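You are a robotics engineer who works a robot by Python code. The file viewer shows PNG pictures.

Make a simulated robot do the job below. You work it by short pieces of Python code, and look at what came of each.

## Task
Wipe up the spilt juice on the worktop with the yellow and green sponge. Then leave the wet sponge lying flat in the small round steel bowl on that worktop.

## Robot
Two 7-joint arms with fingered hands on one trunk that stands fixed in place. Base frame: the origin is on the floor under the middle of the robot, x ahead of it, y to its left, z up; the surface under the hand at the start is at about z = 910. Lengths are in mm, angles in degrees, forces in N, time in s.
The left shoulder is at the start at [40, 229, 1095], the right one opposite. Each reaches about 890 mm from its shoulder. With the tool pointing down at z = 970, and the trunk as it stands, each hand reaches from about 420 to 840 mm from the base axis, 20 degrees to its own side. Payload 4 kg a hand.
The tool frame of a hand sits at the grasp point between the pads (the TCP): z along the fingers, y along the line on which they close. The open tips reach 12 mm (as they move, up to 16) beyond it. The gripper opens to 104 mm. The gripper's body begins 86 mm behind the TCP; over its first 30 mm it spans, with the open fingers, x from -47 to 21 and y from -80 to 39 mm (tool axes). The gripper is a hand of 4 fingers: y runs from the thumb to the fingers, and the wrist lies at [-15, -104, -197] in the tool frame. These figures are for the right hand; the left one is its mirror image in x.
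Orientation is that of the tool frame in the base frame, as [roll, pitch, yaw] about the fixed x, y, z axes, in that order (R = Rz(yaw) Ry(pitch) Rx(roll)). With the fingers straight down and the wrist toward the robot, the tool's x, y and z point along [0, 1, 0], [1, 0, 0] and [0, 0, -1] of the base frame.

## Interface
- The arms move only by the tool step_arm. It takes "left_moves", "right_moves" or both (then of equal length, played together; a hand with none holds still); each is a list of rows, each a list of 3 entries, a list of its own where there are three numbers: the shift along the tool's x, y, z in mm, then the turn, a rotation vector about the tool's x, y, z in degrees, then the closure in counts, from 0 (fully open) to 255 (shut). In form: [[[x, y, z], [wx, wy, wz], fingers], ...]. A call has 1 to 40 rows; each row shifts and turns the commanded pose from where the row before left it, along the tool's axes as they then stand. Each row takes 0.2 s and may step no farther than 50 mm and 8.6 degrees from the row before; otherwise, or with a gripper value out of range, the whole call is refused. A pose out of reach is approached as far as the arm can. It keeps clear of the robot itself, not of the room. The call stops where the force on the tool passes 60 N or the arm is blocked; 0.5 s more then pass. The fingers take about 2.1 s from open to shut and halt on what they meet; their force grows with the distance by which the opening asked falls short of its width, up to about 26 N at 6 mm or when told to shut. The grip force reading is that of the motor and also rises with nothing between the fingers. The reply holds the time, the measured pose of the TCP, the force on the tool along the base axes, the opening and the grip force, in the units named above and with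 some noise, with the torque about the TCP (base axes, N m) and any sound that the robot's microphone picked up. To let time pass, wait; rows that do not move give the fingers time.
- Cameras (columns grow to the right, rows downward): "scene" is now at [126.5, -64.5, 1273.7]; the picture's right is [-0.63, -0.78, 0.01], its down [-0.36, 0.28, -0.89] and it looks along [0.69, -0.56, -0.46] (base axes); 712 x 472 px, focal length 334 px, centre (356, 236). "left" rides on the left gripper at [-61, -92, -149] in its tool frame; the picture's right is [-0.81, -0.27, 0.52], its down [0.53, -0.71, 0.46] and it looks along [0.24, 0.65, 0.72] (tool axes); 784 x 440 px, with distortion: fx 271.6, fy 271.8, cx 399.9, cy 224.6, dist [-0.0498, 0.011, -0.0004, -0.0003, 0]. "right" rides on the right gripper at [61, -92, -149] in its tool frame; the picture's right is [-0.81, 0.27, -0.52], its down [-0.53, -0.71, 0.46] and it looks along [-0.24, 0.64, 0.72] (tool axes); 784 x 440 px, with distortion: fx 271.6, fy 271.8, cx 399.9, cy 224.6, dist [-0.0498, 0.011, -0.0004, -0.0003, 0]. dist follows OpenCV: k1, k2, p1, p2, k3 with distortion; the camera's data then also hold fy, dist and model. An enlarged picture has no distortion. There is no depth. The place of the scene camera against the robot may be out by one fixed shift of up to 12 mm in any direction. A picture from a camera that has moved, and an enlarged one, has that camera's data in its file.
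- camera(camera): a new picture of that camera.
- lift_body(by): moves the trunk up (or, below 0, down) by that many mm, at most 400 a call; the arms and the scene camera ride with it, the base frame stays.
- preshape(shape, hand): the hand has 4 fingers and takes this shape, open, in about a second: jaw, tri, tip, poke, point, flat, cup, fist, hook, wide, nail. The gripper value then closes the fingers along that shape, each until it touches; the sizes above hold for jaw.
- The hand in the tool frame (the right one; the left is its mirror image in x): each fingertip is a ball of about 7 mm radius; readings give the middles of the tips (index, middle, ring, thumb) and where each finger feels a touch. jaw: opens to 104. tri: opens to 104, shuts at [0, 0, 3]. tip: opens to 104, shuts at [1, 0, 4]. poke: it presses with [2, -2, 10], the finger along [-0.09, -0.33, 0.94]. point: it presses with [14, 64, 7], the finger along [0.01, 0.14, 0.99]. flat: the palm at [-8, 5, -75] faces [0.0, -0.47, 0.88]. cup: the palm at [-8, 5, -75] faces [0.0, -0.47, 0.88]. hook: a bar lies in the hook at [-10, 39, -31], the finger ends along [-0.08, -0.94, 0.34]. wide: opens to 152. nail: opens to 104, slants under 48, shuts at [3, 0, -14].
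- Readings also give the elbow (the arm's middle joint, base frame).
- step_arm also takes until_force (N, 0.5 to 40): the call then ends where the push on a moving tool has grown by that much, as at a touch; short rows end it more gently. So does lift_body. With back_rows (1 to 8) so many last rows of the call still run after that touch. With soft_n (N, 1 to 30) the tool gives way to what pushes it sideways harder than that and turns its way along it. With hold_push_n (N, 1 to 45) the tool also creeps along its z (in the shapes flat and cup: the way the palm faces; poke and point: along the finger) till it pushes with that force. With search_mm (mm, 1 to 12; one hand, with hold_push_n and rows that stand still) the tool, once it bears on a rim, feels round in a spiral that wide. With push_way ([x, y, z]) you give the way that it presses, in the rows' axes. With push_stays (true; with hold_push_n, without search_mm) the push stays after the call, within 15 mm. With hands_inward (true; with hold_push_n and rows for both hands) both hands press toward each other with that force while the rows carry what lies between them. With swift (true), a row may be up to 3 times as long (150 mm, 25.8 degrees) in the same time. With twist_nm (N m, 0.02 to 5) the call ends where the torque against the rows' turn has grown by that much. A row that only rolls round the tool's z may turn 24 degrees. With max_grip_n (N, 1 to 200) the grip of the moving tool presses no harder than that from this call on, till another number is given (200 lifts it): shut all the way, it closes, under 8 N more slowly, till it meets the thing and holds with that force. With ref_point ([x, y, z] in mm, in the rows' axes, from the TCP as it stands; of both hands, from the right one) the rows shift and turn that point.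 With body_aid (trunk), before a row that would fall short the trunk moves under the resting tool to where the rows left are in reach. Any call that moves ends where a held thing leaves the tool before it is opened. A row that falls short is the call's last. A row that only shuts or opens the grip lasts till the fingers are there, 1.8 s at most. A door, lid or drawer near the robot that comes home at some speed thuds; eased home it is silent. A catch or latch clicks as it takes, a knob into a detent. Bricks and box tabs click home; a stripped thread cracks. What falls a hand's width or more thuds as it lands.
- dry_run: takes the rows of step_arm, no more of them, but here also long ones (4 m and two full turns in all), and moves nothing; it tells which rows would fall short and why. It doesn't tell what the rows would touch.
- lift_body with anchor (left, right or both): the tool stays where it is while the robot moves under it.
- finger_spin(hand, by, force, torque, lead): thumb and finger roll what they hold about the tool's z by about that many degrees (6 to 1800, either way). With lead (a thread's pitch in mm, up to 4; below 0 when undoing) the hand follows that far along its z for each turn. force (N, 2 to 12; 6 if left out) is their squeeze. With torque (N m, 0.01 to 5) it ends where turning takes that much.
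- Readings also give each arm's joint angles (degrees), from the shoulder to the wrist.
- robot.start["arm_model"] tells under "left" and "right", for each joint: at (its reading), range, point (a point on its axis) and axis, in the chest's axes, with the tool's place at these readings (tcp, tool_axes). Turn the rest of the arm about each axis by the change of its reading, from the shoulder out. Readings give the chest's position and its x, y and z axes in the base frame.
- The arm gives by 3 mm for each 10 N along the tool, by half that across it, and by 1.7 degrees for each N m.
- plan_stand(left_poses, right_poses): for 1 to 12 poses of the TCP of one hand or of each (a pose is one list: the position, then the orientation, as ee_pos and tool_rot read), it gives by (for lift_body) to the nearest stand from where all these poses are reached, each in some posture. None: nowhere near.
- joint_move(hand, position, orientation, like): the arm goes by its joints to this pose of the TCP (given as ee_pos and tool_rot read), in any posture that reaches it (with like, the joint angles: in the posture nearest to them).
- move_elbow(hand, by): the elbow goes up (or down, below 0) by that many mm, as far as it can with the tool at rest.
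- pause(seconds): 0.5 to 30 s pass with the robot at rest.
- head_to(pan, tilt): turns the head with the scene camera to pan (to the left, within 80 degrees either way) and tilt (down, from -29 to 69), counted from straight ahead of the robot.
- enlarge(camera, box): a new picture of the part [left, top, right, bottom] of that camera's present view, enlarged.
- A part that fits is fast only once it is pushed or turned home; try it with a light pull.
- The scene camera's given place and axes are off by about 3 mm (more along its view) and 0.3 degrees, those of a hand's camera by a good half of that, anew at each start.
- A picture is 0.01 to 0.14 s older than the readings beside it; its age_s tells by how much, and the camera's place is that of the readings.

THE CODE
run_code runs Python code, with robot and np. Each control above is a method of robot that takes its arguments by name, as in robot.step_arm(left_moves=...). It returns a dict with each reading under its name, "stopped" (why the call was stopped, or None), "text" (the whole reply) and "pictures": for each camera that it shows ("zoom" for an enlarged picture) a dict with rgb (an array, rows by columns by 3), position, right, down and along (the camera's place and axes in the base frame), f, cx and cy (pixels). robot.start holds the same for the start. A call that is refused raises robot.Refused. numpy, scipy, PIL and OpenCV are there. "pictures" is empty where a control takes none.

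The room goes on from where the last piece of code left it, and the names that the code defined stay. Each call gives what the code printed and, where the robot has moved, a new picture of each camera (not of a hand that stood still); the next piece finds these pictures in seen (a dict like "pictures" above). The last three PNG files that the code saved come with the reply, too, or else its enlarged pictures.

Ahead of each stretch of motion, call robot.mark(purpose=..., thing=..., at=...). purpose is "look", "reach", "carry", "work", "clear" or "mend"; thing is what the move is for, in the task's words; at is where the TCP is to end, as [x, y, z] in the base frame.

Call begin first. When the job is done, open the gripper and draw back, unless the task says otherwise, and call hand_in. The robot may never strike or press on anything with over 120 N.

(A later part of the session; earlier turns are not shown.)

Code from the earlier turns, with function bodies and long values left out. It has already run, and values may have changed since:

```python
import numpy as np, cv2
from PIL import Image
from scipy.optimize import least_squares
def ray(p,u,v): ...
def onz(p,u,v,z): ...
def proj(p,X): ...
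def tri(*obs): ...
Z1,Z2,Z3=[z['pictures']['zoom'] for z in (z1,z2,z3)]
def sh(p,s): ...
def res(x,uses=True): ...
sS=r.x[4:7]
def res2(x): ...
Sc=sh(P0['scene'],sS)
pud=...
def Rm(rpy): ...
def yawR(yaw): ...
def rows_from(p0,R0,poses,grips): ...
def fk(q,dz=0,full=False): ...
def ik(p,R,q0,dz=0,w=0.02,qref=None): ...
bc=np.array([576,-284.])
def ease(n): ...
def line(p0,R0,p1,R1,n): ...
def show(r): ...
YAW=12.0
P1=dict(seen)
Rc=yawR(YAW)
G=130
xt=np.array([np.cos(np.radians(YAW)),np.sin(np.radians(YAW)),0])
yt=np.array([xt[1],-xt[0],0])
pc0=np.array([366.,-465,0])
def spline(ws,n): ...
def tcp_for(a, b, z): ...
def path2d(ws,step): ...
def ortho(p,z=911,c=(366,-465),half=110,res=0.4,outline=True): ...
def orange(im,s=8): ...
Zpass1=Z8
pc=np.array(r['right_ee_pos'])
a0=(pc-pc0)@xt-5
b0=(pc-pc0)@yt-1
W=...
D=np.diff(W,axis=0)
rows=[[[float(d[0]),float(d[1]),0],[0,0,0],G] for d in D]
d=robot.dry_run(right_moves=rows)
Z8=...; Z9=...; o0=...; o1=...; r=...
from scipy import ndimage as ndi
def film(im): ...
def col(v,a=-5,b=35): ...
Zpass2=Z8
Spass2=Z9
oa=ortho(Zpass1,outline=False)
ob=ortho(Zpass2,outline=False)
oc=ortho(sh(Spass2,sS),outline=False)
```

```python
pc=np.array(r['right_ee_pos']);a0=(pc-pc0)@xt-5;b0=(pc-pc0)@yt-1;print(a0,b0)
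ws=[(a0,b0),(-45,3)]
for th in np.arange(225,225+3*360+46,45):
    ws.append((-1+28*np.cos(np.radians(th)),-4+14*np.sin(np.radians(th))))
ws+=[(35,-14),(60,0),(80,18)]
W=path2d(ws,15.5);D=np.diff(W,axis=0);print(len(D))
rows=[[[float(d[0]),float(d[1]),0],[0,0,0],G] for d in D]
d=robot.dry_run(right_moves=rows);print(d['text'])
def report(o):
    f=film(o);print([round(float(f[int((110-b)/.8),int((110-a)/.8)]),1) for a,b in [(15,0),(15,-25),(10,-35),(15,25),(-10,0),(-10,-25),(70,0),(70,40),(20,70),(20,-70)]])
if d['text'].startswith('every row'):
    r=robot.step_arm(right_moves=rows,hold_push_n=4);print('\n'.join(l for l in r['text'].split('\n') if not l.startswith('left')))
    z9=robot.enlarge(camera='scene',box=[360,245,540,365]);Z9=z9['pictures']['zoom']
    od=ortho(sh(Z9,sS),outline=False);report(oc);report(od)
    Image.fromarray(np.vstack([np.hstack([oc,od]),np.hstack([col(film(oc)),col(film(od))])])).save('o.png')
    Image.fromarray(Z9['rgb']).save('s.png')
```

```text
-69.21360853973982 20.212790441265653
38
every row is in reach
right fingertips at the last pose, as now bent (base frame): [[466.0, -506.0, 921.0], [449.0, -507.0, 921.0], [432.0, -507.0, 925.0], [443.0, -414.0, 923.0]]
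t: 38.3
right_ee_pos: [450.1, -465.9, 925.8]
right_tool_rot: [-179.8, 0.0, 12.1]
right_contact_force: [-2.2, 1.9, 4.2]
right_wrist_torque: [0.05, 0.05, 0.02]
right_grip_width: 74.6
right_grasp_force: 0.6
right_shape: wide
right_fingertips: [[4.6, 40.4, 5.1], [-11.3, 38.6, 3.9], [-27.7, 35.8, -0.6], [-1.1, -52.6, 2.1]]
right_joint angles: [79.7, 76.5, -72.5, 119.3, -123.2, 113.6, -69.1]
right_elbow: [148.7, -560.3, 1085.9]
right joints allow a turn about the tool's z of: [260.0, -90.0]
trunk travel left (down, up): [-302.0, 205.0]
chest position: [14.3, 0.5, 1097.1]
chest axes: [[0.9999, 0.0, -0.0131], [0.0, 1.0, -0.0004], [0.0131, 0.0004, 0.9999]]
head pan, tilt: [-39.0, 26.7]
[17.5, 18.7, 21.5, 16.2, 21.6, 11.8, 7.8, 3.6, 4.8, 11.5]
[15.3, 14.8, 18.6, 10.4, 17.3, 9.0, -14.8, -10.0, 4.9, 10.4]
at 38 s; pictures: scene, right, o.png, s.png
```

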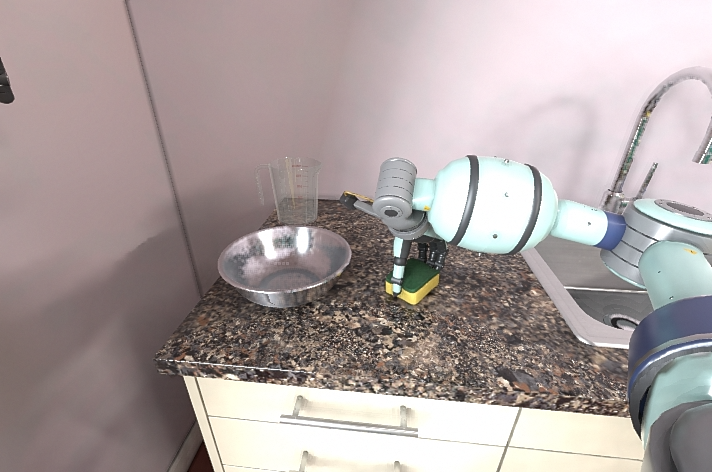

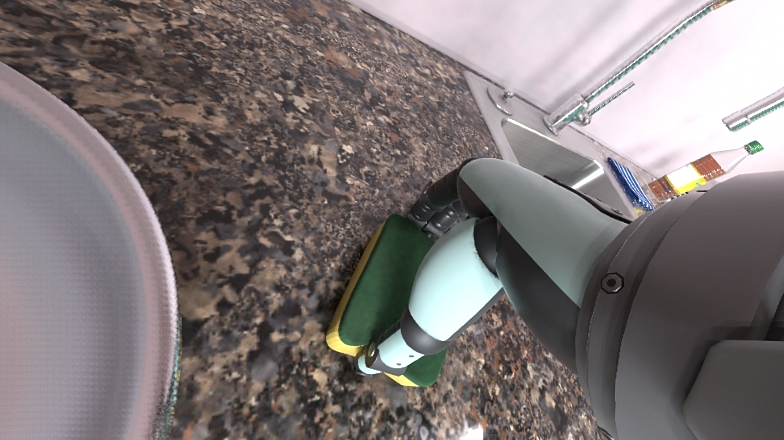

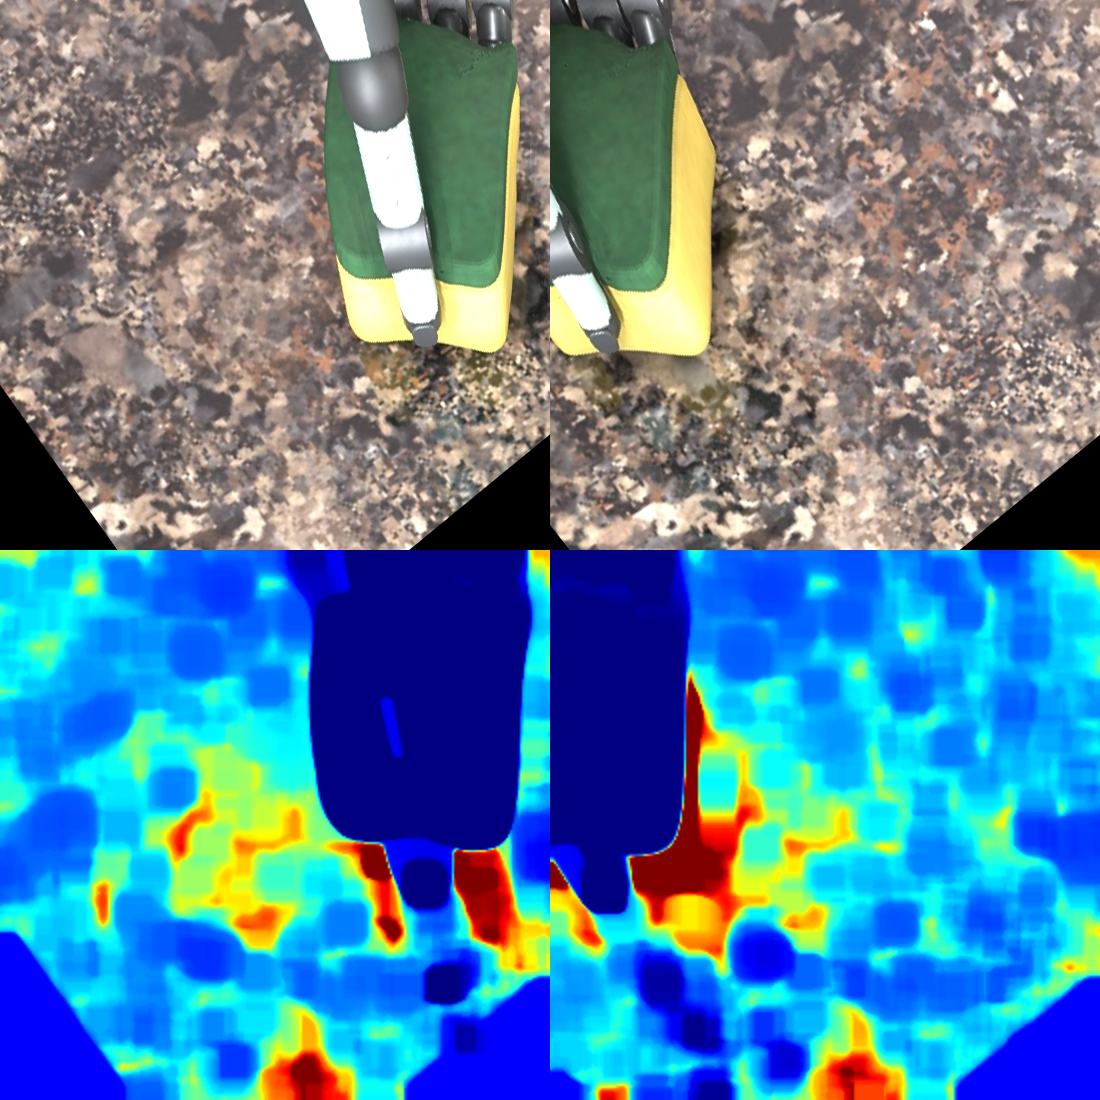

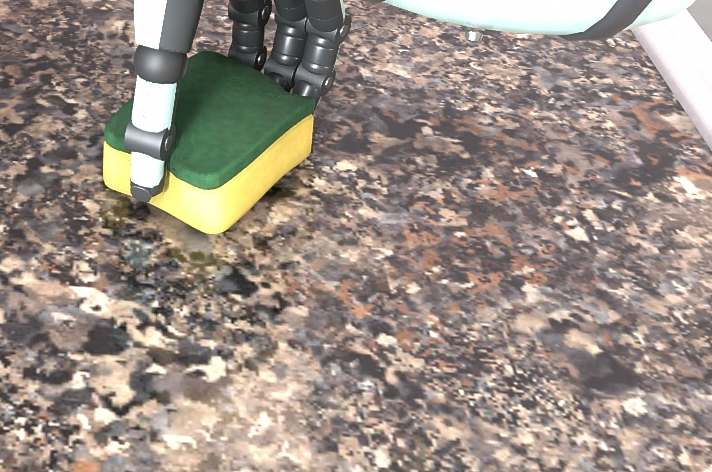

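```python
Spass3=Z9
def ortho2(p,c,half,res,z=911):
    n=int(2*half/res);g=(np.arange(n)+.5)*res-half
    A,B=np.meshgrid(-g,-g)
    X=np.array([c[0],c[1],z])+A[...,None]*xt+B[...,None]*yt
    Xf=X.reshape(-1,3)
    uv=proj(p,Xf);uv[((Xf-p['position'])@p['along'])<50]=-100
    uv=uv.reshape(n,n,2).astype(np.float32)
    return cv2.remap(np.ascontiguousarray(p['rgb']),uv[...,0],uv[...,1],cv2.INTER_LINEAR)
big=ortho2(Sc,(520,-520),500,1.0)
tm=ortho2(sh(Spass3,sS),(350,-460),45,1.0)
g=lambda im:cv2.GaussianBlur(cv2.cvtColor(im,cv2.COLOR_RGB2GRAY),(0,0),1.5)
for name,bg in (('scene',big),('right',ortho2(P1['right'],(520,-520),500,1.0))):
    m=cv2.matchTemplate(g(bg),g(tm),cv2.TM_CCOEFF_NORMED)
    for k in range(5):
        i,j=np.unravel_index(m.argmax(),m.shape);print(name,round(float(m[i,j]),2),(np.array([520,-520,0])+(500-j-45)*xt+(500-i-45)*yt)[:2]);m[max(0,i-15):i+15,max(0,j-15):j+15]=0
Image.fromarray(big).save('o.png')
```

```text
scene 0.54 [ 350.8 -459.9]
scene 0.34 [ 495.9 -916.7]
scene 0.3 [ 636.  -580.2]
scene 0.29 [ 246.2 -617. ]
scene 0.27 [  44.4 -456.5]
right 0.3 [ 486.4 -905.4]
right 0.3 [ 215.4 -938.5]
right 0.29 [ 533.6 -554.9]
right 0.28 [ 351.7 -748. ]
right 0.28 [ 291.9 -846.6]
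at 38 s; pictures: o.png
```

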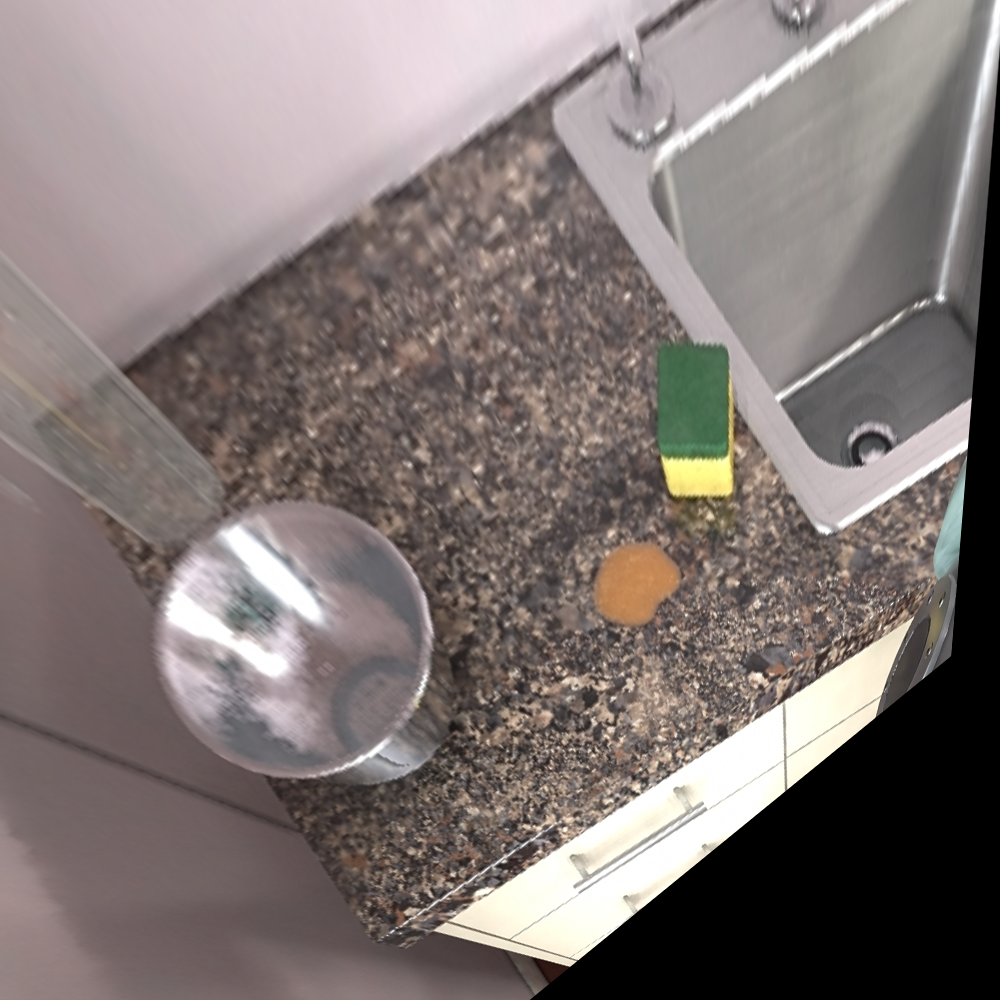

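```python
z10=robot.enlarge(camera='scene',box=[400,275,500,341]);Z10=z10['pictures']['zoom']
def diffmap(o_a,o_b,s=6):
    fa=o_a.astype(np.float32);fb=o_b.astype(np.float32)
    va=(fa[...,0]-fa[...,2])/(fa.sum(2)+30);vb=(fb[...,0]-fb[...,2])/(fb.sum(2)+30)
    return cv2.GaussianBlur(va-vb,(0,0),s)*350
dm=diffmap(oc,od)
o00=ortho(sh(Z1,sS),outline=False)
dm0=diffmap(od,o00)
im=np.hstack([col(dm,-10,10),col(dm0,-10,10),ortho(sh(Z10,sS))])
for off in (0,550):
    for k in np.c_[(110-(pud-pc0)@xt)/.4+off,(110-(pud-pc0)@yt)/.4].astype(int): cv2.circle(im,tuple(int(v) for v in k),2,(0,0,0),-1)
Image.fromarray(im).save('o.png');Image.fromarray(Z10['rgb']).save('s.png')
print([round(float(dm[int((110-b)/.4),int((110-a)/.4)]),1) for a,b in [(15,0),(15,-25),(10,-35),(15,25),(-10,0),(-10,-25),(20,70),(20,-70),(0,-60)]])
```

```text
[-1.0, -0.1, -1.4, 3.3, 2.3, 1.5, -0.5, -1.4, 0.2]
at 38 s; pictures: o.png, s.png
```

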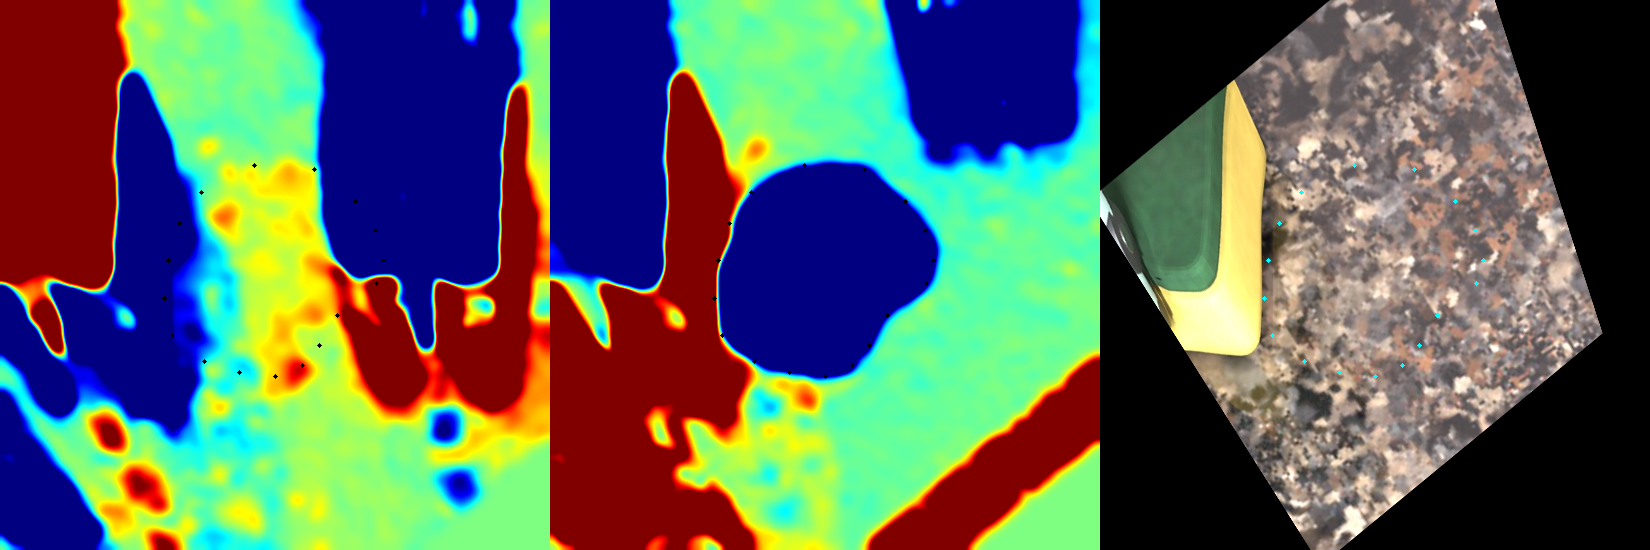

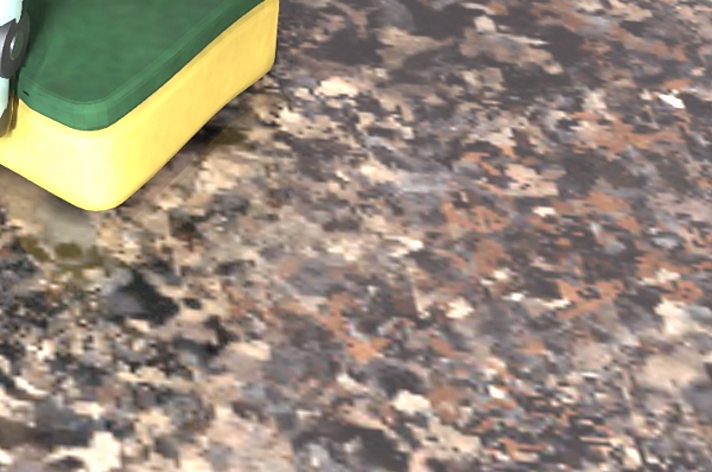

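```python
from matplotlib.path import Path
```

```text
Traceback (most recent call last):
  File "code23", line 2, in <module>
    from matplotlib.path import Path
ModuleNotFoundError: No module named 'matplotlib'
at 38 s; pictures: none, as the robot has not moved
```

```python
mask=np.zeros((550,550),np.uint8)
cv2.fillPoly(mask,[np.c_[(110-(pud-pc0)@xt)/.4,(110-(pud-pc0)@yt)/.4].astype(np.int32)],1)
gg=110-(np.arange(550)+.5)*.4;AA,BB=np.meshgrid(gg,gg)
inn=cv2.erode(mask,np.ones((15,15)))>0
ring=(cv2.dilate(mask,np.ones((151,151)))>0)&~(cv2.dilate(mask,np.ones((21,21)))>0)
def stats(o,m):
    f=cv2.GaussianBlur(o.astype(np.float32),(0,0),1.0)[m&(o.sum(2)>0)]
    L=f.mean(1);v=f[:,0]-f[:,2];out=[]
    for lo,hi in((0,95),(95,115),(115,140)):
        s=(L>=lo)&(L<hi);out.append((int(s.sum()),np.percentile(v[s],[5,25]).round(1).tolist() if s.sum()>20 else None))
    return out,np.percentile(L,[1,5]).round(0)
for nm,o,am in (('pass2 scene',oc,(AA<18)&(AA>-15)),('pass3 scene',od,(AA<18)&(AA>-15)),('pass3 scene right part',od,(AA<=-15))):
    print(nm)
    for lab,m in (('in far',inn&am&(BB>5)),('in near',inn&am&(BB<=5)),('out',ring&am)): print('  ',lab,stats(o,m))
for nm,o,am in (('pass1 hand',oa,(AA>5)),('pass2 hand',ob,(AA>5))):
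    print(nm)
    for lab,m in (('in far',inn&am&(BB>5)),('in near',inn&am&(BB<=5)),('out',ring&am)): print('  ',lab,stats(o,m))
```

```text
pass2 scene
   in far ([(81, [12.2, 13.4]), (1359, [10.1, 13.2]), (2646, [10.1, 14.6])], array([ 94., 102.]))
   in near ([(48, [16.0, 17.3]), (1045, [12.2, 16.1]), (3128, [13.6, 21.0])], array([ 96., 104.]))
   out ([(1322, [3.5, 5.8]), (2734, [4.7, 8.7]), (3304, [6.7, 12.9])], array([85., 90.]))
pass3 scene
   in far ([(120, [8.3, 9.6]), (1056, [5.8, 9.1]), (2075, [6.1, 10.3])], array([ 92., 104.]))
   in near ([(128, [7.7, 12.0]), (843, [8.1, 13.4]), (2045, [7.7, 15.5])], array([ 89., 104.]))
   out ([(1465, [1.9, 5.9]), (2256, [4.4, 8.9]), (3167, [6.1, 11.7])], array([63., 84.]))
pass3 scene right part
   in far ([(92, [6.4, 9.2]), (749, [7.4, 12.8]), (1295, [12.9, 22.3])], array([92., 98.]))
   in near ([(67, [2.6, 5.3]), (703, [6.5, 9.4]), (905, [12.4, 20.2])], array([92., 97.]))
   out ([(2258, [2.4, 4.4]), (7108, [3.4, 8.1]), (10091, [5.8, 12.7])], array([83., 93.]))
pass1 hand
   in far ([(684, [3.1, 23.1]), (1414, [20.4, 26.2]), (1684, [23.1, 29.1])], array([72., 89.]))
   in near ([(394, [26.0, 29.5]), (1645, [22.2, 26.8]), (3340, [26.5, 32.7])], array([83., 95.]))
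   out ([(11343, [1.7, 4.3]), (7991, [4.4, 9.8]), (10756, [4.8, 16.3])], array([55., 71.]))
pass2 hand
   in far ([(1575, [6.8, 13.8]), (1052, [12.6, 18.6]), (1482, [15.5, 23.4])], array([60., 74.]))
   in near ([(1186, [11.4, 16.3]), (1871, [11.9, 19.0]), (3165, [19.9, 26.9])], array([64., 81.]))
   out ([(14009, [1.5, 4.6]), (8096, [4.4, 11.7]), (9769, [4.2, 18.1])], array([48., 64.]))
at 38 s; pictures: none, as the robot has not moved
```

```python
pc=np.array(r['right_ee_pos']);a0=(pc-pc0)@xt-5;b0=(pc-pc0)@yt-1;print(a0,b0)
ws=[(a0,b0),(40,13)]
for th in np.arange(90,991,45):
    ws.append((0+28*np.cos(np.radians(th)),-3+12*np.sin(np.radians(th))))
ws+=[(30,-14),(50,-10)]
W=path2d(ws,13.5);D=np.diff(W,axis=0);print(len(D))
rows=[[[float(d[0]),float(d[1]),0],[0,0,0],G] for d in D]
d=robot.dry_run(right_moves=rows);print(d['text'])
if d['text'].startswith('every row'):
    robot.mark(purpose='work',thing='wipe the last film of juice with the sponge',at=tcp_for(50,-10,926).round().tolist())
    r=robot.step_arm(right_moves=rows,hold_push_n=4);show(r)
    pc=np.array(r['right_ee_pos'])
    YB=52;RB=yawR(YB)
    pB=np.array([576.,-284,1000])+RB.apply([2,3,0])
    ws=[pc,pc+[2,1,35],pc+(pB-pc)*[.16,.16,0]+[0,0,95],pc+(pB-pc)*[.55,.55,0]+[0,0,122],np.r_[pB[:2]-(pB-pc)[:2]*0.08,1032],pB]
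    pl=spline(ws,16);es=ease(16)
    poses=[(p,yawR(YAW+(YB-YAW)*np.clip((s-0.08)/0.85,0,1))) for p,s in zip(pl,es)]
    for p in pl: print(p,round(float(np.linalg.norm(p[:2]-bc))))
    rowsB=rows_from(pc,Rc,poses,[G]*len(poses))
    print(robot.dry_run(right_moves=rowsB+[[[0,0,62],[0,0,0],G]])['text'])
```

```text
77.0750926999771 17.36570603843397
34
every row is in reach
right fingertips at the last pose, as now bent (base frame): [[433.0, -484.0, 921.0], [417.0, -486.0, 921.0], [400.0, -486.0, 925.0], [408.0, -394.0, 923.0]]
stopped None
t 45.6
right_ee_pos [419.7, -445.8, 925.9]
right_tool_rot [-179.9, 0.0, 12.1]
right_contact_force [-2.2, -0.8, 5.1]
right_wrist_torque [0.06, 0.04, 0.05]
right_grip_width 74.7
right_grasp_force 0.3
right_fingertips [[4.7, 41.7, 4.0], [-11.5, 39.3, 3.0], [-27.7, 35.8, -0.6], [-1.1, -52.6, 2.1]]
right_joint angles [78.1, 78.4, -70.9, 127.1, -120.7, 116.7, -63.6]
right_elbow [138.6, -559.5, 1085.8]
chest position [14.4, 0.3, 1097.1]
[ 420.  -446.   937.7] 225
[ 420.8 -445.6  952.7] 224
[ 423.3 -443.2  970.4] 221
[ 428.6 -437.7  989.7] 213
[ 437.  -428.7 1008.6] 201
[ 448.6 -416.5 1024.6] 184
[ 463.  -401.8 1035.8] 163
[ 479.8 -384.9 1042.8] 139
[ 498.1 -366.5 1046.7] 113
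[ 517.1 -347.4 1048.8] 87
[ 535.3 -329.1 1048.8] 61
[ 551.  -313.2 1045. ] 39
[ 563.  -301.1 1036.8] 21
[ 571.  -293.  1024.6] 10
[ 576.1 -287.8 1011.3] 4
[ 579.6 -284.3 1000. ] 4
every row is in reach
right fingertips at the last pose, as now bent (base frame): [[616.0, -306.0, 933.0], [603.0, -317.0, 933.0], [591.0, -328.0, 937.0], [537.0, -252.0, 935.0]]
at 46 s; pictures: scene, right
```

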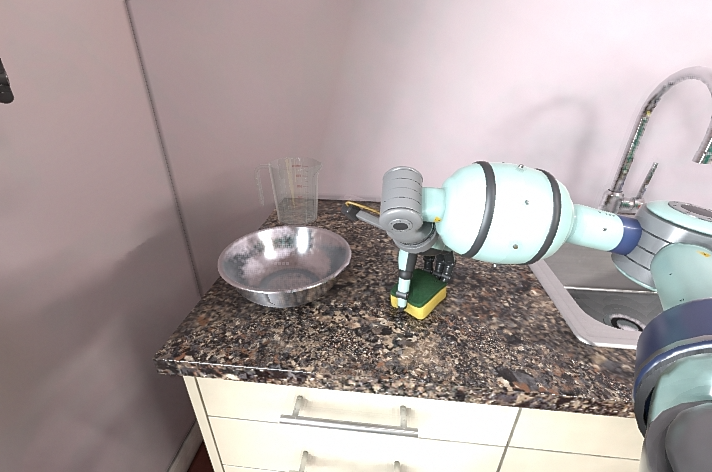

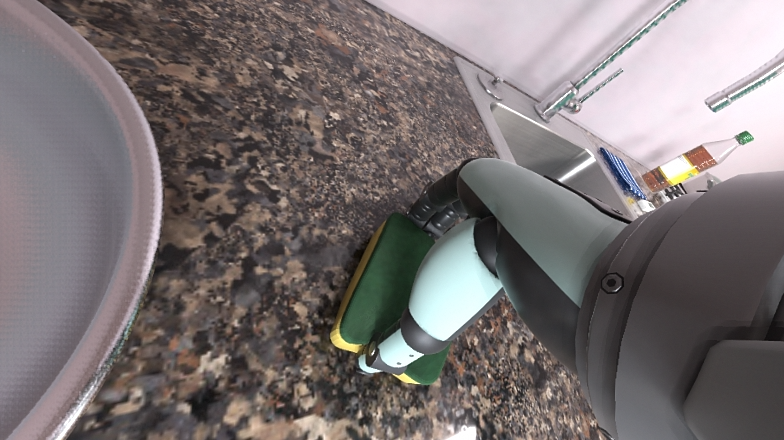

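```python
robot.mark(purpose='carry',thing='wet sponge into the steel bowl',at=[580,-284,940])
r=robot.step_arm(right_moves=rowsB);show(r)
z9=robot.enlarge(camera='scene',box=[360,245,540,365]);Z9=z9['pictures']['zoom'];Spass4=Z9
oe=ortho(sh(Z9,sS),outline=False);report(od);report(oe)
for nm,o,am in (('pass4 scene',oe,(AA<18)&(AA>-15)),('right part',oe,(AA<=-15)),('left part',oe,(AA>=18))):
    print(nm)
    for lab,m in (('in far',inn&am&(BB>5)),('in near',inn&am&(BB<=5)),('out',ring&am)): print('  ',lab,stats(o,m))
Image.fromarray(np.hstack([oe,col(film(oe)),col(diffmap(od,oe),-10,10)])).save('o.png')
Image.fromarray(Z9['rgb']).save('s.png')
z11=robot.enlarge(camera='scene',box=[200,190,380,320]);Z11=z11['pictures']['zoom'];Image.fromarray(Z11['rgb']).save('b.png')
```

```text
stopped None
t 49.2
right_ee_pos [580.3, -282.5, 998.5]
right_tool_rot [-179.9, -0.3, 52.1]
right_contact_force [-0.1, -0.1, 0.7]
right_wrist_torque [-0.05, 0.01, -0.02]
right_grip_width 74.8
right_grasp_force 0.7
right_fingertips [[6.6, 41.9, 4.2], [-10.8, 39.1, 4.1], [-27.7, 35.8, -0.6], [1.0, -52.0, 2.4]]
right_joint angles [108.8, 50.4, -96.3, 106.2, -113.8, 95.2, -89.6]
right_elbow [270.9, -473.2, 1171.0]
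chest position [15.8, 0.1, 1095.4]
[15.3, 14.8, 18.6, 10.4, 17.3, 9.0, -14.8, -10.0, 4.9, 10.4]
[12.1, 11.7, 13.8, 7.7, 15.3, 7.5, 7.5, 3.1, 5.0, 11.4]
pass4 scene
   in far ([(68, [5.5, 6.1]), (728, [2.5, 6.4]), (1580, [2.8, 7.3])], array([ 95., 107.]))
   in near ([(36, [4.9, 6.6]), (561, [5.1, 10.0]), (1699, [4.5, 11.1])], array([ 98., 110.]))
   out ([(801, [3.4, 6.6]), (2274, [3.9, 7.8]), (3067, [5.7, 10.7])], array([86., 93.]))
right part
   in far ([(59, [3.8, 8.2]), (559, [4.8, 9.9]), (1083, [9.2, 18.0])], array([ 93., 101.]))
   in near ([(52, [-0.6, 2.2]), (598, [3.4, 7.2]), (889, [10.1, 18.3])], array([93., 99.]))
   out ([(1671, [2.3, 4.2]), (6067, [3.1, 7.8]), (8746, [5.3, 12.2])], array([84., 95.]))
left part
   in far ([(154, [3.7, 5.8]), (422, [7.7, 11.3]), (396, [13.9, 17.1])], array([87., 94.]))
   in near ([(145, [3.6, 5.9]), (299, [1.9, 10.2]), (752, [4.4, 11.9])], array([ 87., 101.]))
   out ([(4093, [2.7, 4.3]), (5242, [3.6, 8.6]), (7644, [5.1, 12.8])], array([79., 86.]))
at 49 s; pictures: scene, right, o.png, s.png, b.png
```

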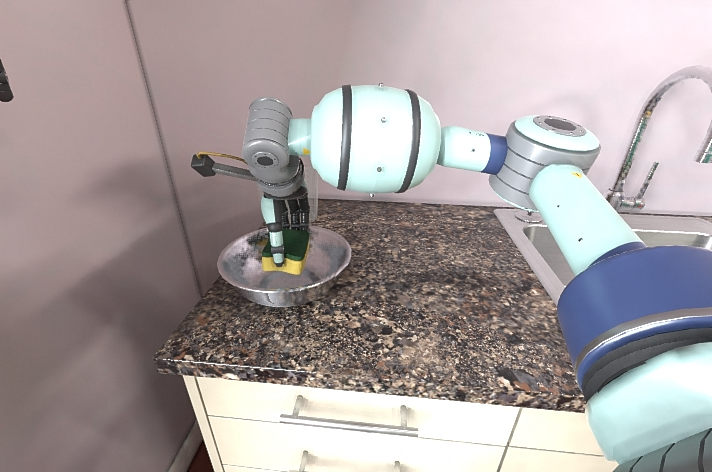

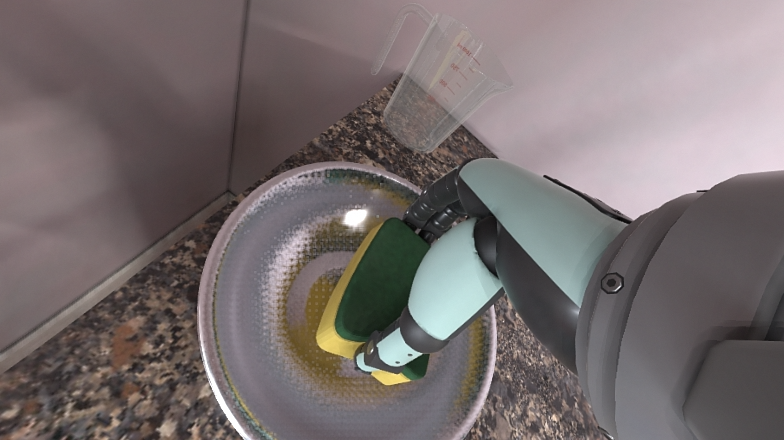

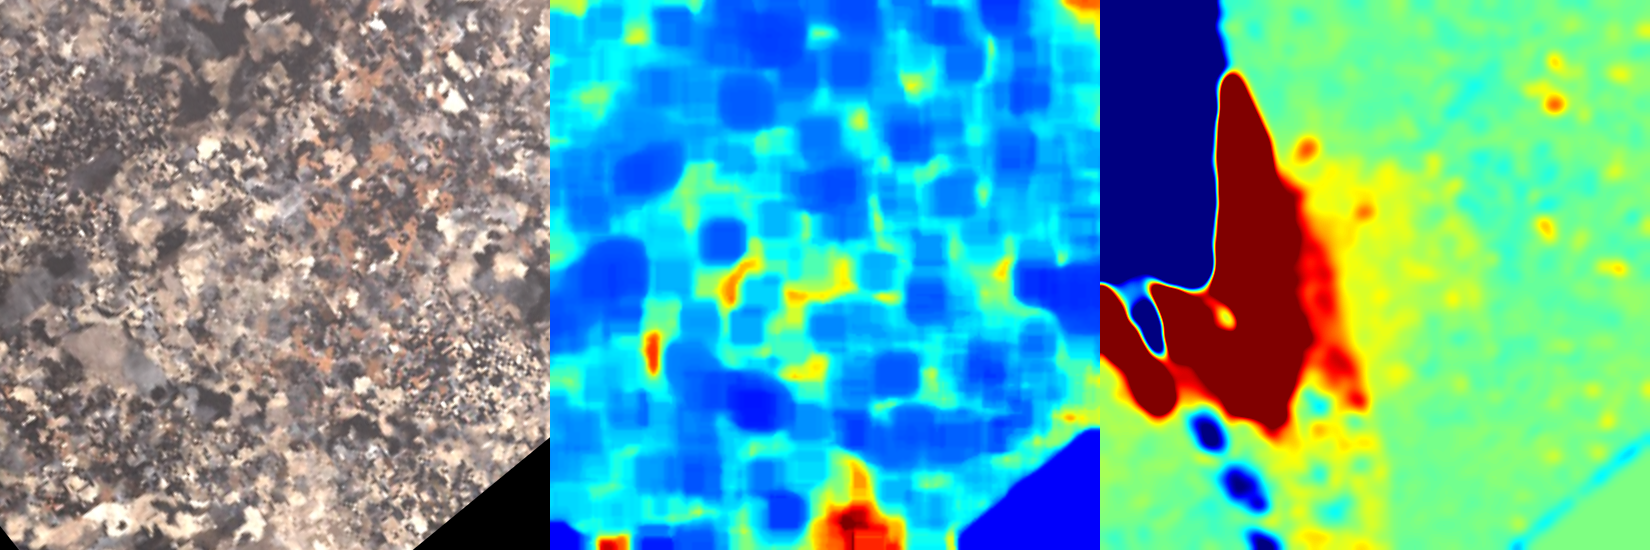

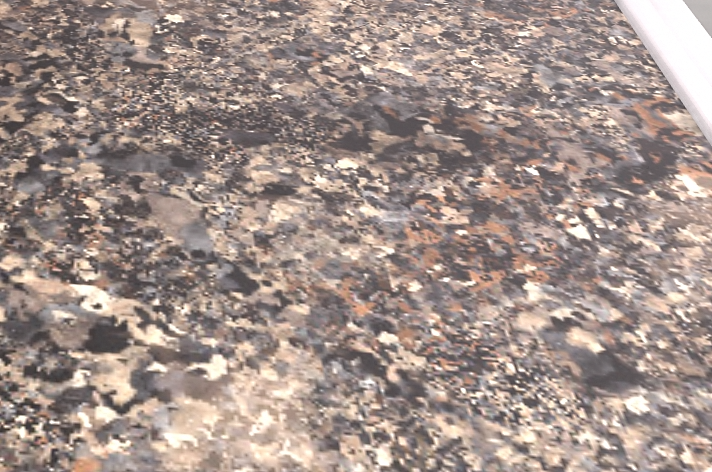

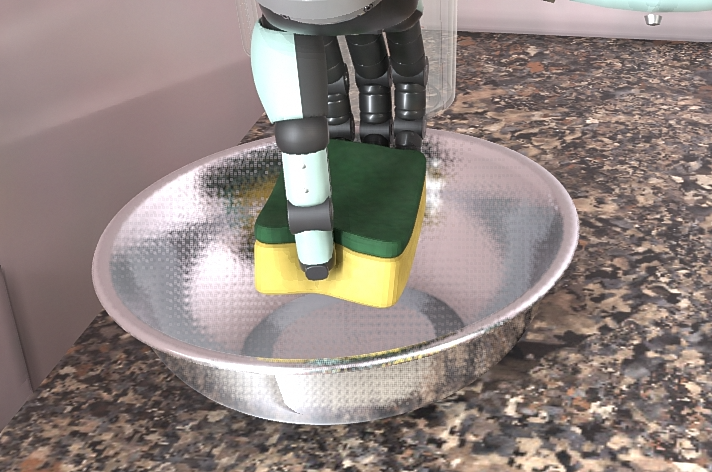

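```python
ph=seen['right']
pts_=[(198,310),(215,240),(260,188),(330,161),(400,176),(205,365),(240,435),(496,345),(485,400)]
Pq=np.array([onz(ph,*uv,984)[:2] for uv in pts_])
f=least_squares(lambda x:np.linalg.norm(Pq-x[:2],axis=1)-x[2],[576,-284,109]);print(f.x,f.fun)
pc=np.array(r['right_ee_pos'])
cen=(f.x[:2]+bc)/2 if np.linalg.norm(f.x[:2]-bc)<6 else bc
pT=np.r_[cen,950]+RB.apply([2,3,0]);print(pT)
r=robot.step_arm(right_moves=rows_from(pc,RB,line(pc,RB,pT,RB,5),[G]*5));show(r)
if r['stopped'] is None:
    r=robot.step_arm(right_moves=[[[0,0,3],[0,0,0],G]]*5,until_force=2);show(r)
z11=robot.enlarge(camera='scene',box=[200,190,380,320])
z12=robot.enlarge(camera='right',box=[220,150,520,420])
```

```text
[ 578.8 -282.3  108.3] [ 0.1 -0.1 -1.3  0.3  0.8  0.1  0.7 -0.4 -0.1]
[ 581.  -283.4  950. ]
stopped None
t 50.6
right_ee_pos [578.8, -285.5, 952.1]
right_tool_rot [-179.9, -0.4, 52.1]
right_contact_force [0.6, 0.0, -0.6]
right_wrist_torque [0.02, 0.01, 0.01]
right_grip_width 74.8
right_grasp_force 0.4
right_fingertips [[6.6, 41.9, 4.2], [-10.8, 39.1, 4.1], [-27.7, 35.8, -0.6], [1.0, -52.0, 2.4]]
right_joint angles [104.3, 51.5, -98.2, 108.4, -118.1, 92.0, -86.3]
right_elbow [270.1, -480.5, 1151.3]
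chest position [15.7, 0.1, 1095.4]
stopped None
t 52.1
right_ee_pos [580.6, -285.0, 935.2]
right_tool_rot [-179.9, -0.4, 52.1]
right_contact_force [1.3, 0.5, 1.2]
right_wrist_torque [0.01, 0.03, 0.02]
right_grip_width 74.8
right_grasp_force 0.8
right_fingertips [[6.6, 41.9, 4.2], [-10.8, 39.1, 4.1], [-27.7, 35.8, -0.6], [1.0, -52.0, 2.4]]
right_joint angles [104.1, 51.5, -100.5, 108.6, -118.8, 90.1, -85.0]
right_elbow [271.0, -480.7, 1146.8]
chest position [14.4, 0.7, 1093.3]
at 52 s; pictures: scene, right, 059_zoom.png, 060_zoom.png
```

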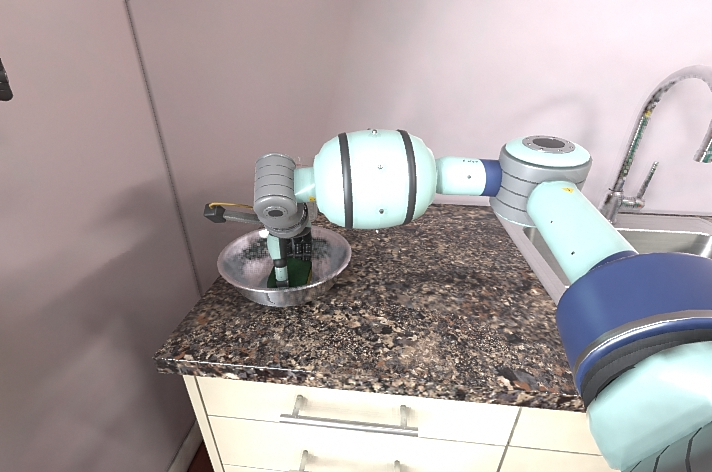

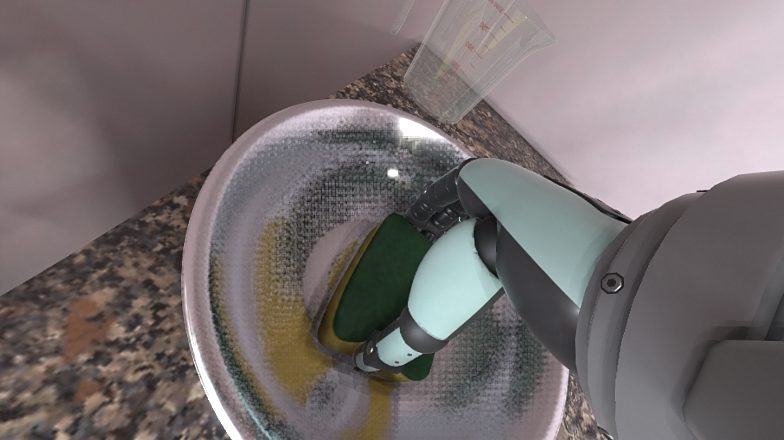

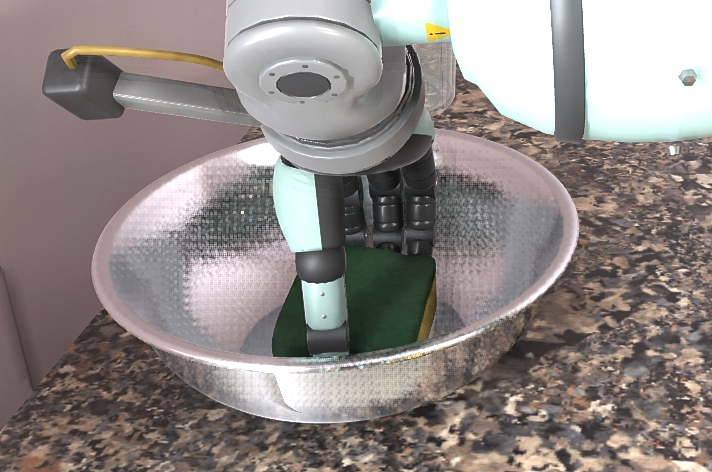

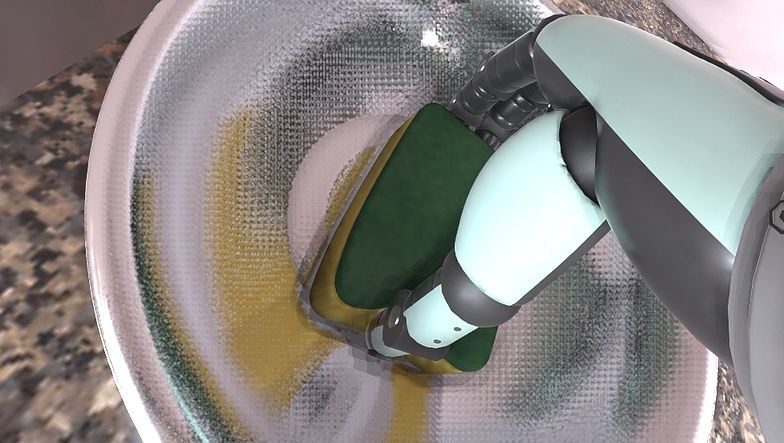

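```python
robot.mark(purpose='clear',thing='wet sponge in the steel bowl',at=[520,-330,1100])
r=robot.step_arm(right_moves=[[[0,-0.5,-0.5],[0,0,0],g_] for g_ in (115,100,85,72)]+[[[0,0,0],[0,0,0],72]]);show(r)
z11=robot.enlarge(camera='scene',box=[200,190,380,320])
z12=robot.enlarge(camera='right',box=[220,150,520,420])
```

```text
stopped None
t 54.9
right_ee_pos [578.8, -284.7, 935.5]
right_tool_rot [-179.9, -0.4, 52.1]
right_contact_force [0.1, 0.1, -0.1]
right_wrist_torque [0.01, 0.02, 0.0]
right_grip_width 105.7
right_grasp_force 0.1
right_fingertips [[5.6, 60.6, 2.6], [-10.4, 61.2, 2.8], [-27.1, 61.4, -1.3], [0.6, -62.2, 0.6]]
right_joint angles [104.2, 51.4, -100.4, 108.8, -118.8, 90.3, -84.9]
right_elbow [271.0, -480.7, 1146.8]
chest position [14.5, 0.6, 1093.3]
at 55 s; pictures: scene, right, 063_zoom.png, 064_zoom.png
```

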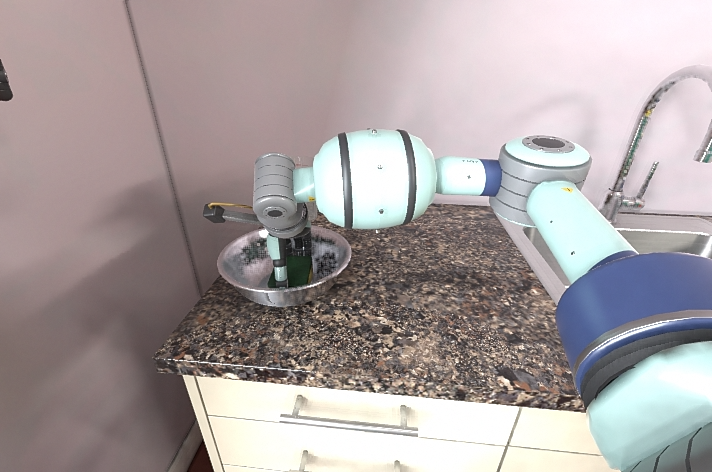

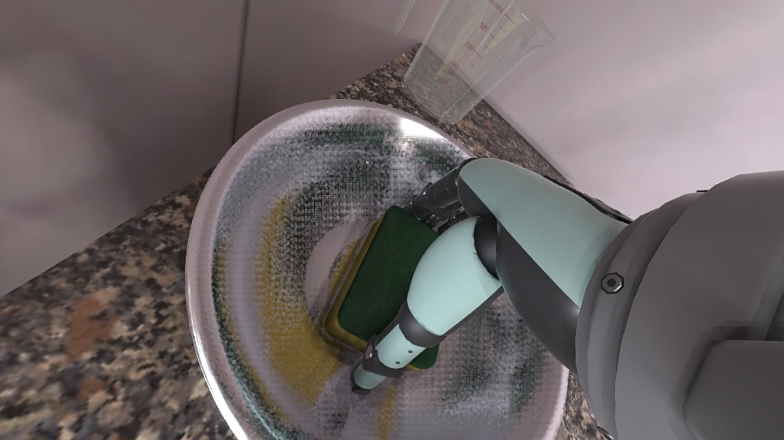

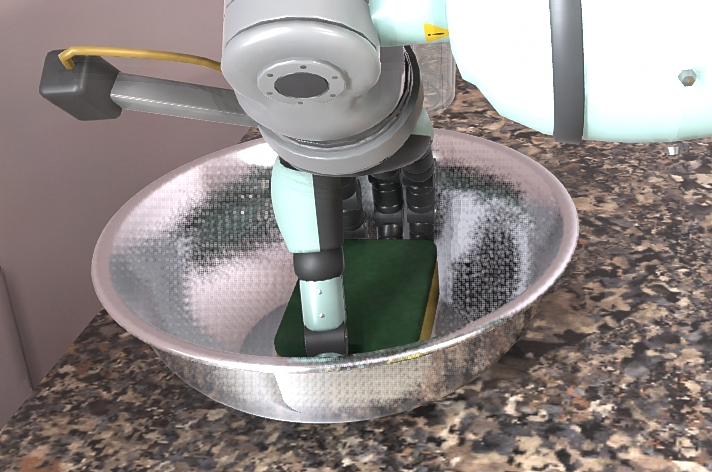

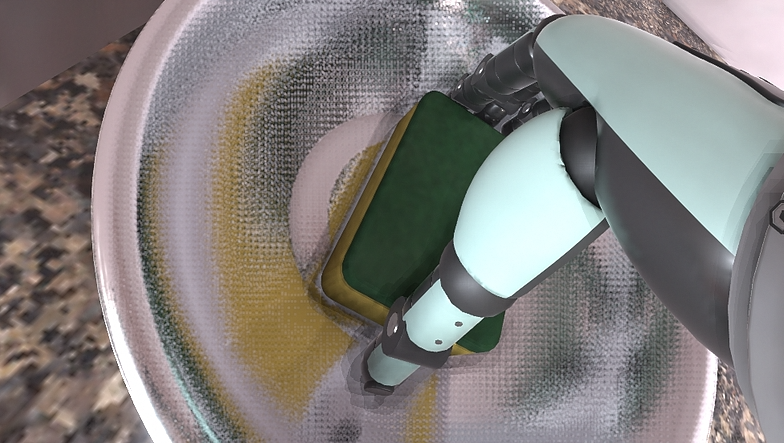

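```python
pc=np.array(r['right_ee_pos'])
ws=[pc,pc+[0,0,35],pc+[-2,-2,80],pc+[-22,-20,135],np.array([520,-335,1110.])]
pl=spline(ws,10)
gs=[68,62,52,40,25,10,0,0,0,0]
r=robot.step_arm(right_moves=rows_from(pc,RB,[(p,RB) for p in pl],gs));show(r)
z11=robot.enlarge(camera='scene',box=[200,190,380,320]);Z11=z11['pictures']['zoom']
z12=robot.enlarge(camera='left',box=[540,120,784,300]);Z12=z12['pictures']['zoom']
z13=robot.enlarge(camera='scene',box=[300,220,600,400])
```

```text
stopped None
t 57.3
right_ee_pos [517.3, -333.4, 1112.1]
right_tool_rot [180.0, -0.4, 52.1]
right_contact_force [-0.5, -0.3, -0.9]
right_wrist_torque [-0.02, -0.01, 0.02]
right_grip_width 152.0
right_grasp_force 0.1
right_fingertips [[6.1, 83.3, -15.6], [-10.9, 83.4, -12.3], [-28.3, 82.6, -17.4], [-0.7, -83.3, -14.9]]
right_joint angles [120.9, 58.6, -89.8, 109.3, -104.4, 106.2, -99.3]
right_elbow [214.2, -507.7, 1199.8]
chest position [14.2, 0.4, 1093.3]
at 57 s; pictures: scene, right, 067_zoom.png, 068_zoom.png, 069_zoom.png
```

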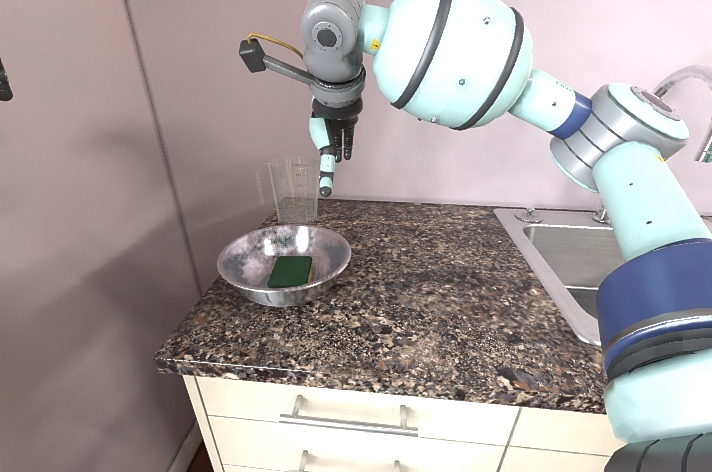

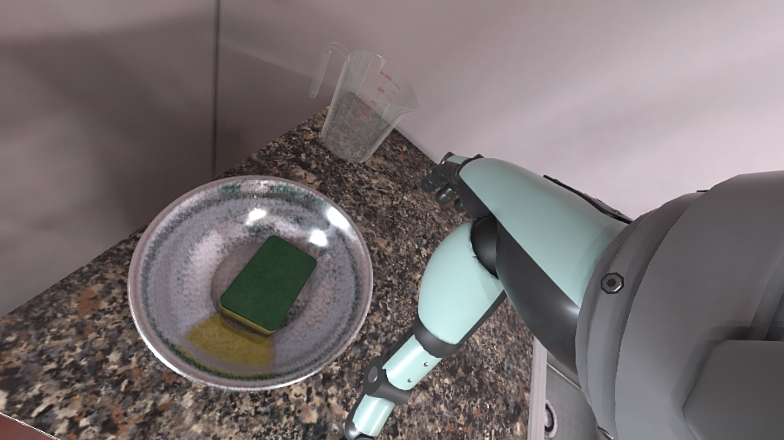

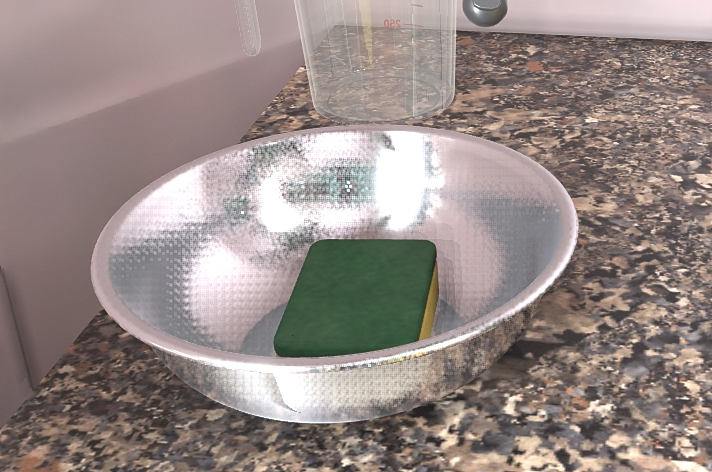

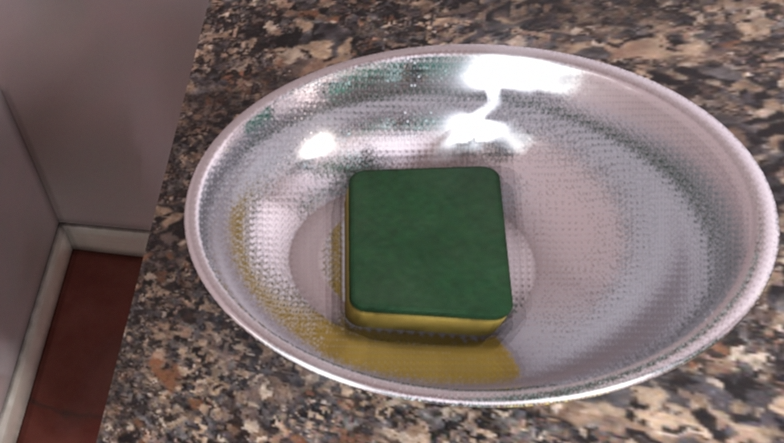

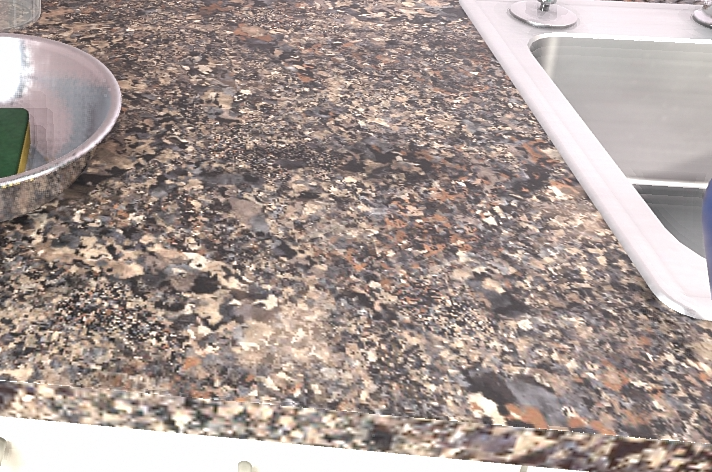

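```python
pr=seen['right']
for a,b in zip([(346,169),(499,166),(514,318),(349,311)],[(272,234),(319,260),(274,333),(218,304)]):
    print(tri((Z12,*a),(pr,*b)))
```

```text
(array([ 630.9, -292.8,  945.2]), [2.8, 2.8])
(array([ 588.4, -340.8,  950.9]), [0.4, 0.4])
(array([ 515.5, -280.9,  953.2]), [0.3, 0.3])
(array([ 557.5, -235.2,  937.4]), [1.3, 1.3])
at 57 s; pictures: none, as the robot has not moved
```

```python
z14=robot.enlarge(camera='right',box=[200,220,340,350]);Z14=z14['pictures']['zoom']
Zs11=sh(Z11,sS)
for a,c in zip([(346,169),(499,166),(514,318),(349,311)],[(313,239),(437,239),None,(270,356)]):
    if c: print(tri((Z12,*a),(Zs11,*c)))
q=np.array([onz(Z12,*a,947) for a in [(346,169),(499,166),(514,318),(349,311)]]);print(q,np.linalg.norm(q-np.roll(q,1,0),axis=1),proj(Z14,q),proj(Zs11,q))
```

```text
(array([ 634. , -294.9,  945. ]), [1.2, 1.2])
(array([ 589.7, -342.9,  948.4]), [0.5, 0.5])
(array([ 557.2, -234.1,  942.9]), [0.9, 0.9])
[[ 633.1 -292.7  947. ]
 [ 590.2 -343.2  947. ]
 [ 517.  -283.7  947. ]
 [ 556.1 -231.8  947. ]] [98.2 66.3 94.3 65. ] [[405.2  30.8]
 [565.9 130.3]
 [414.6 374.2]
 [202.2 278.5]] [[307.5 239. ]
 [436.3 241.4]
 [411.2 350.5]
 [263.3 352.6]]
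at 57 s; pictures: 071_zoom.png
```

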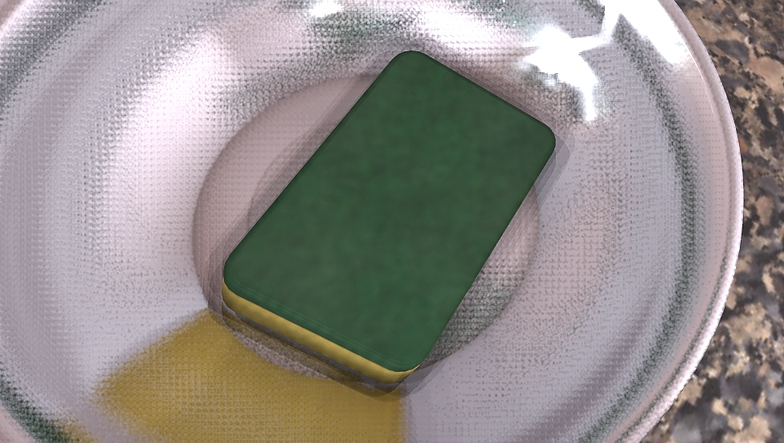

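Request:
hand_in()

```text
Handed in.
```

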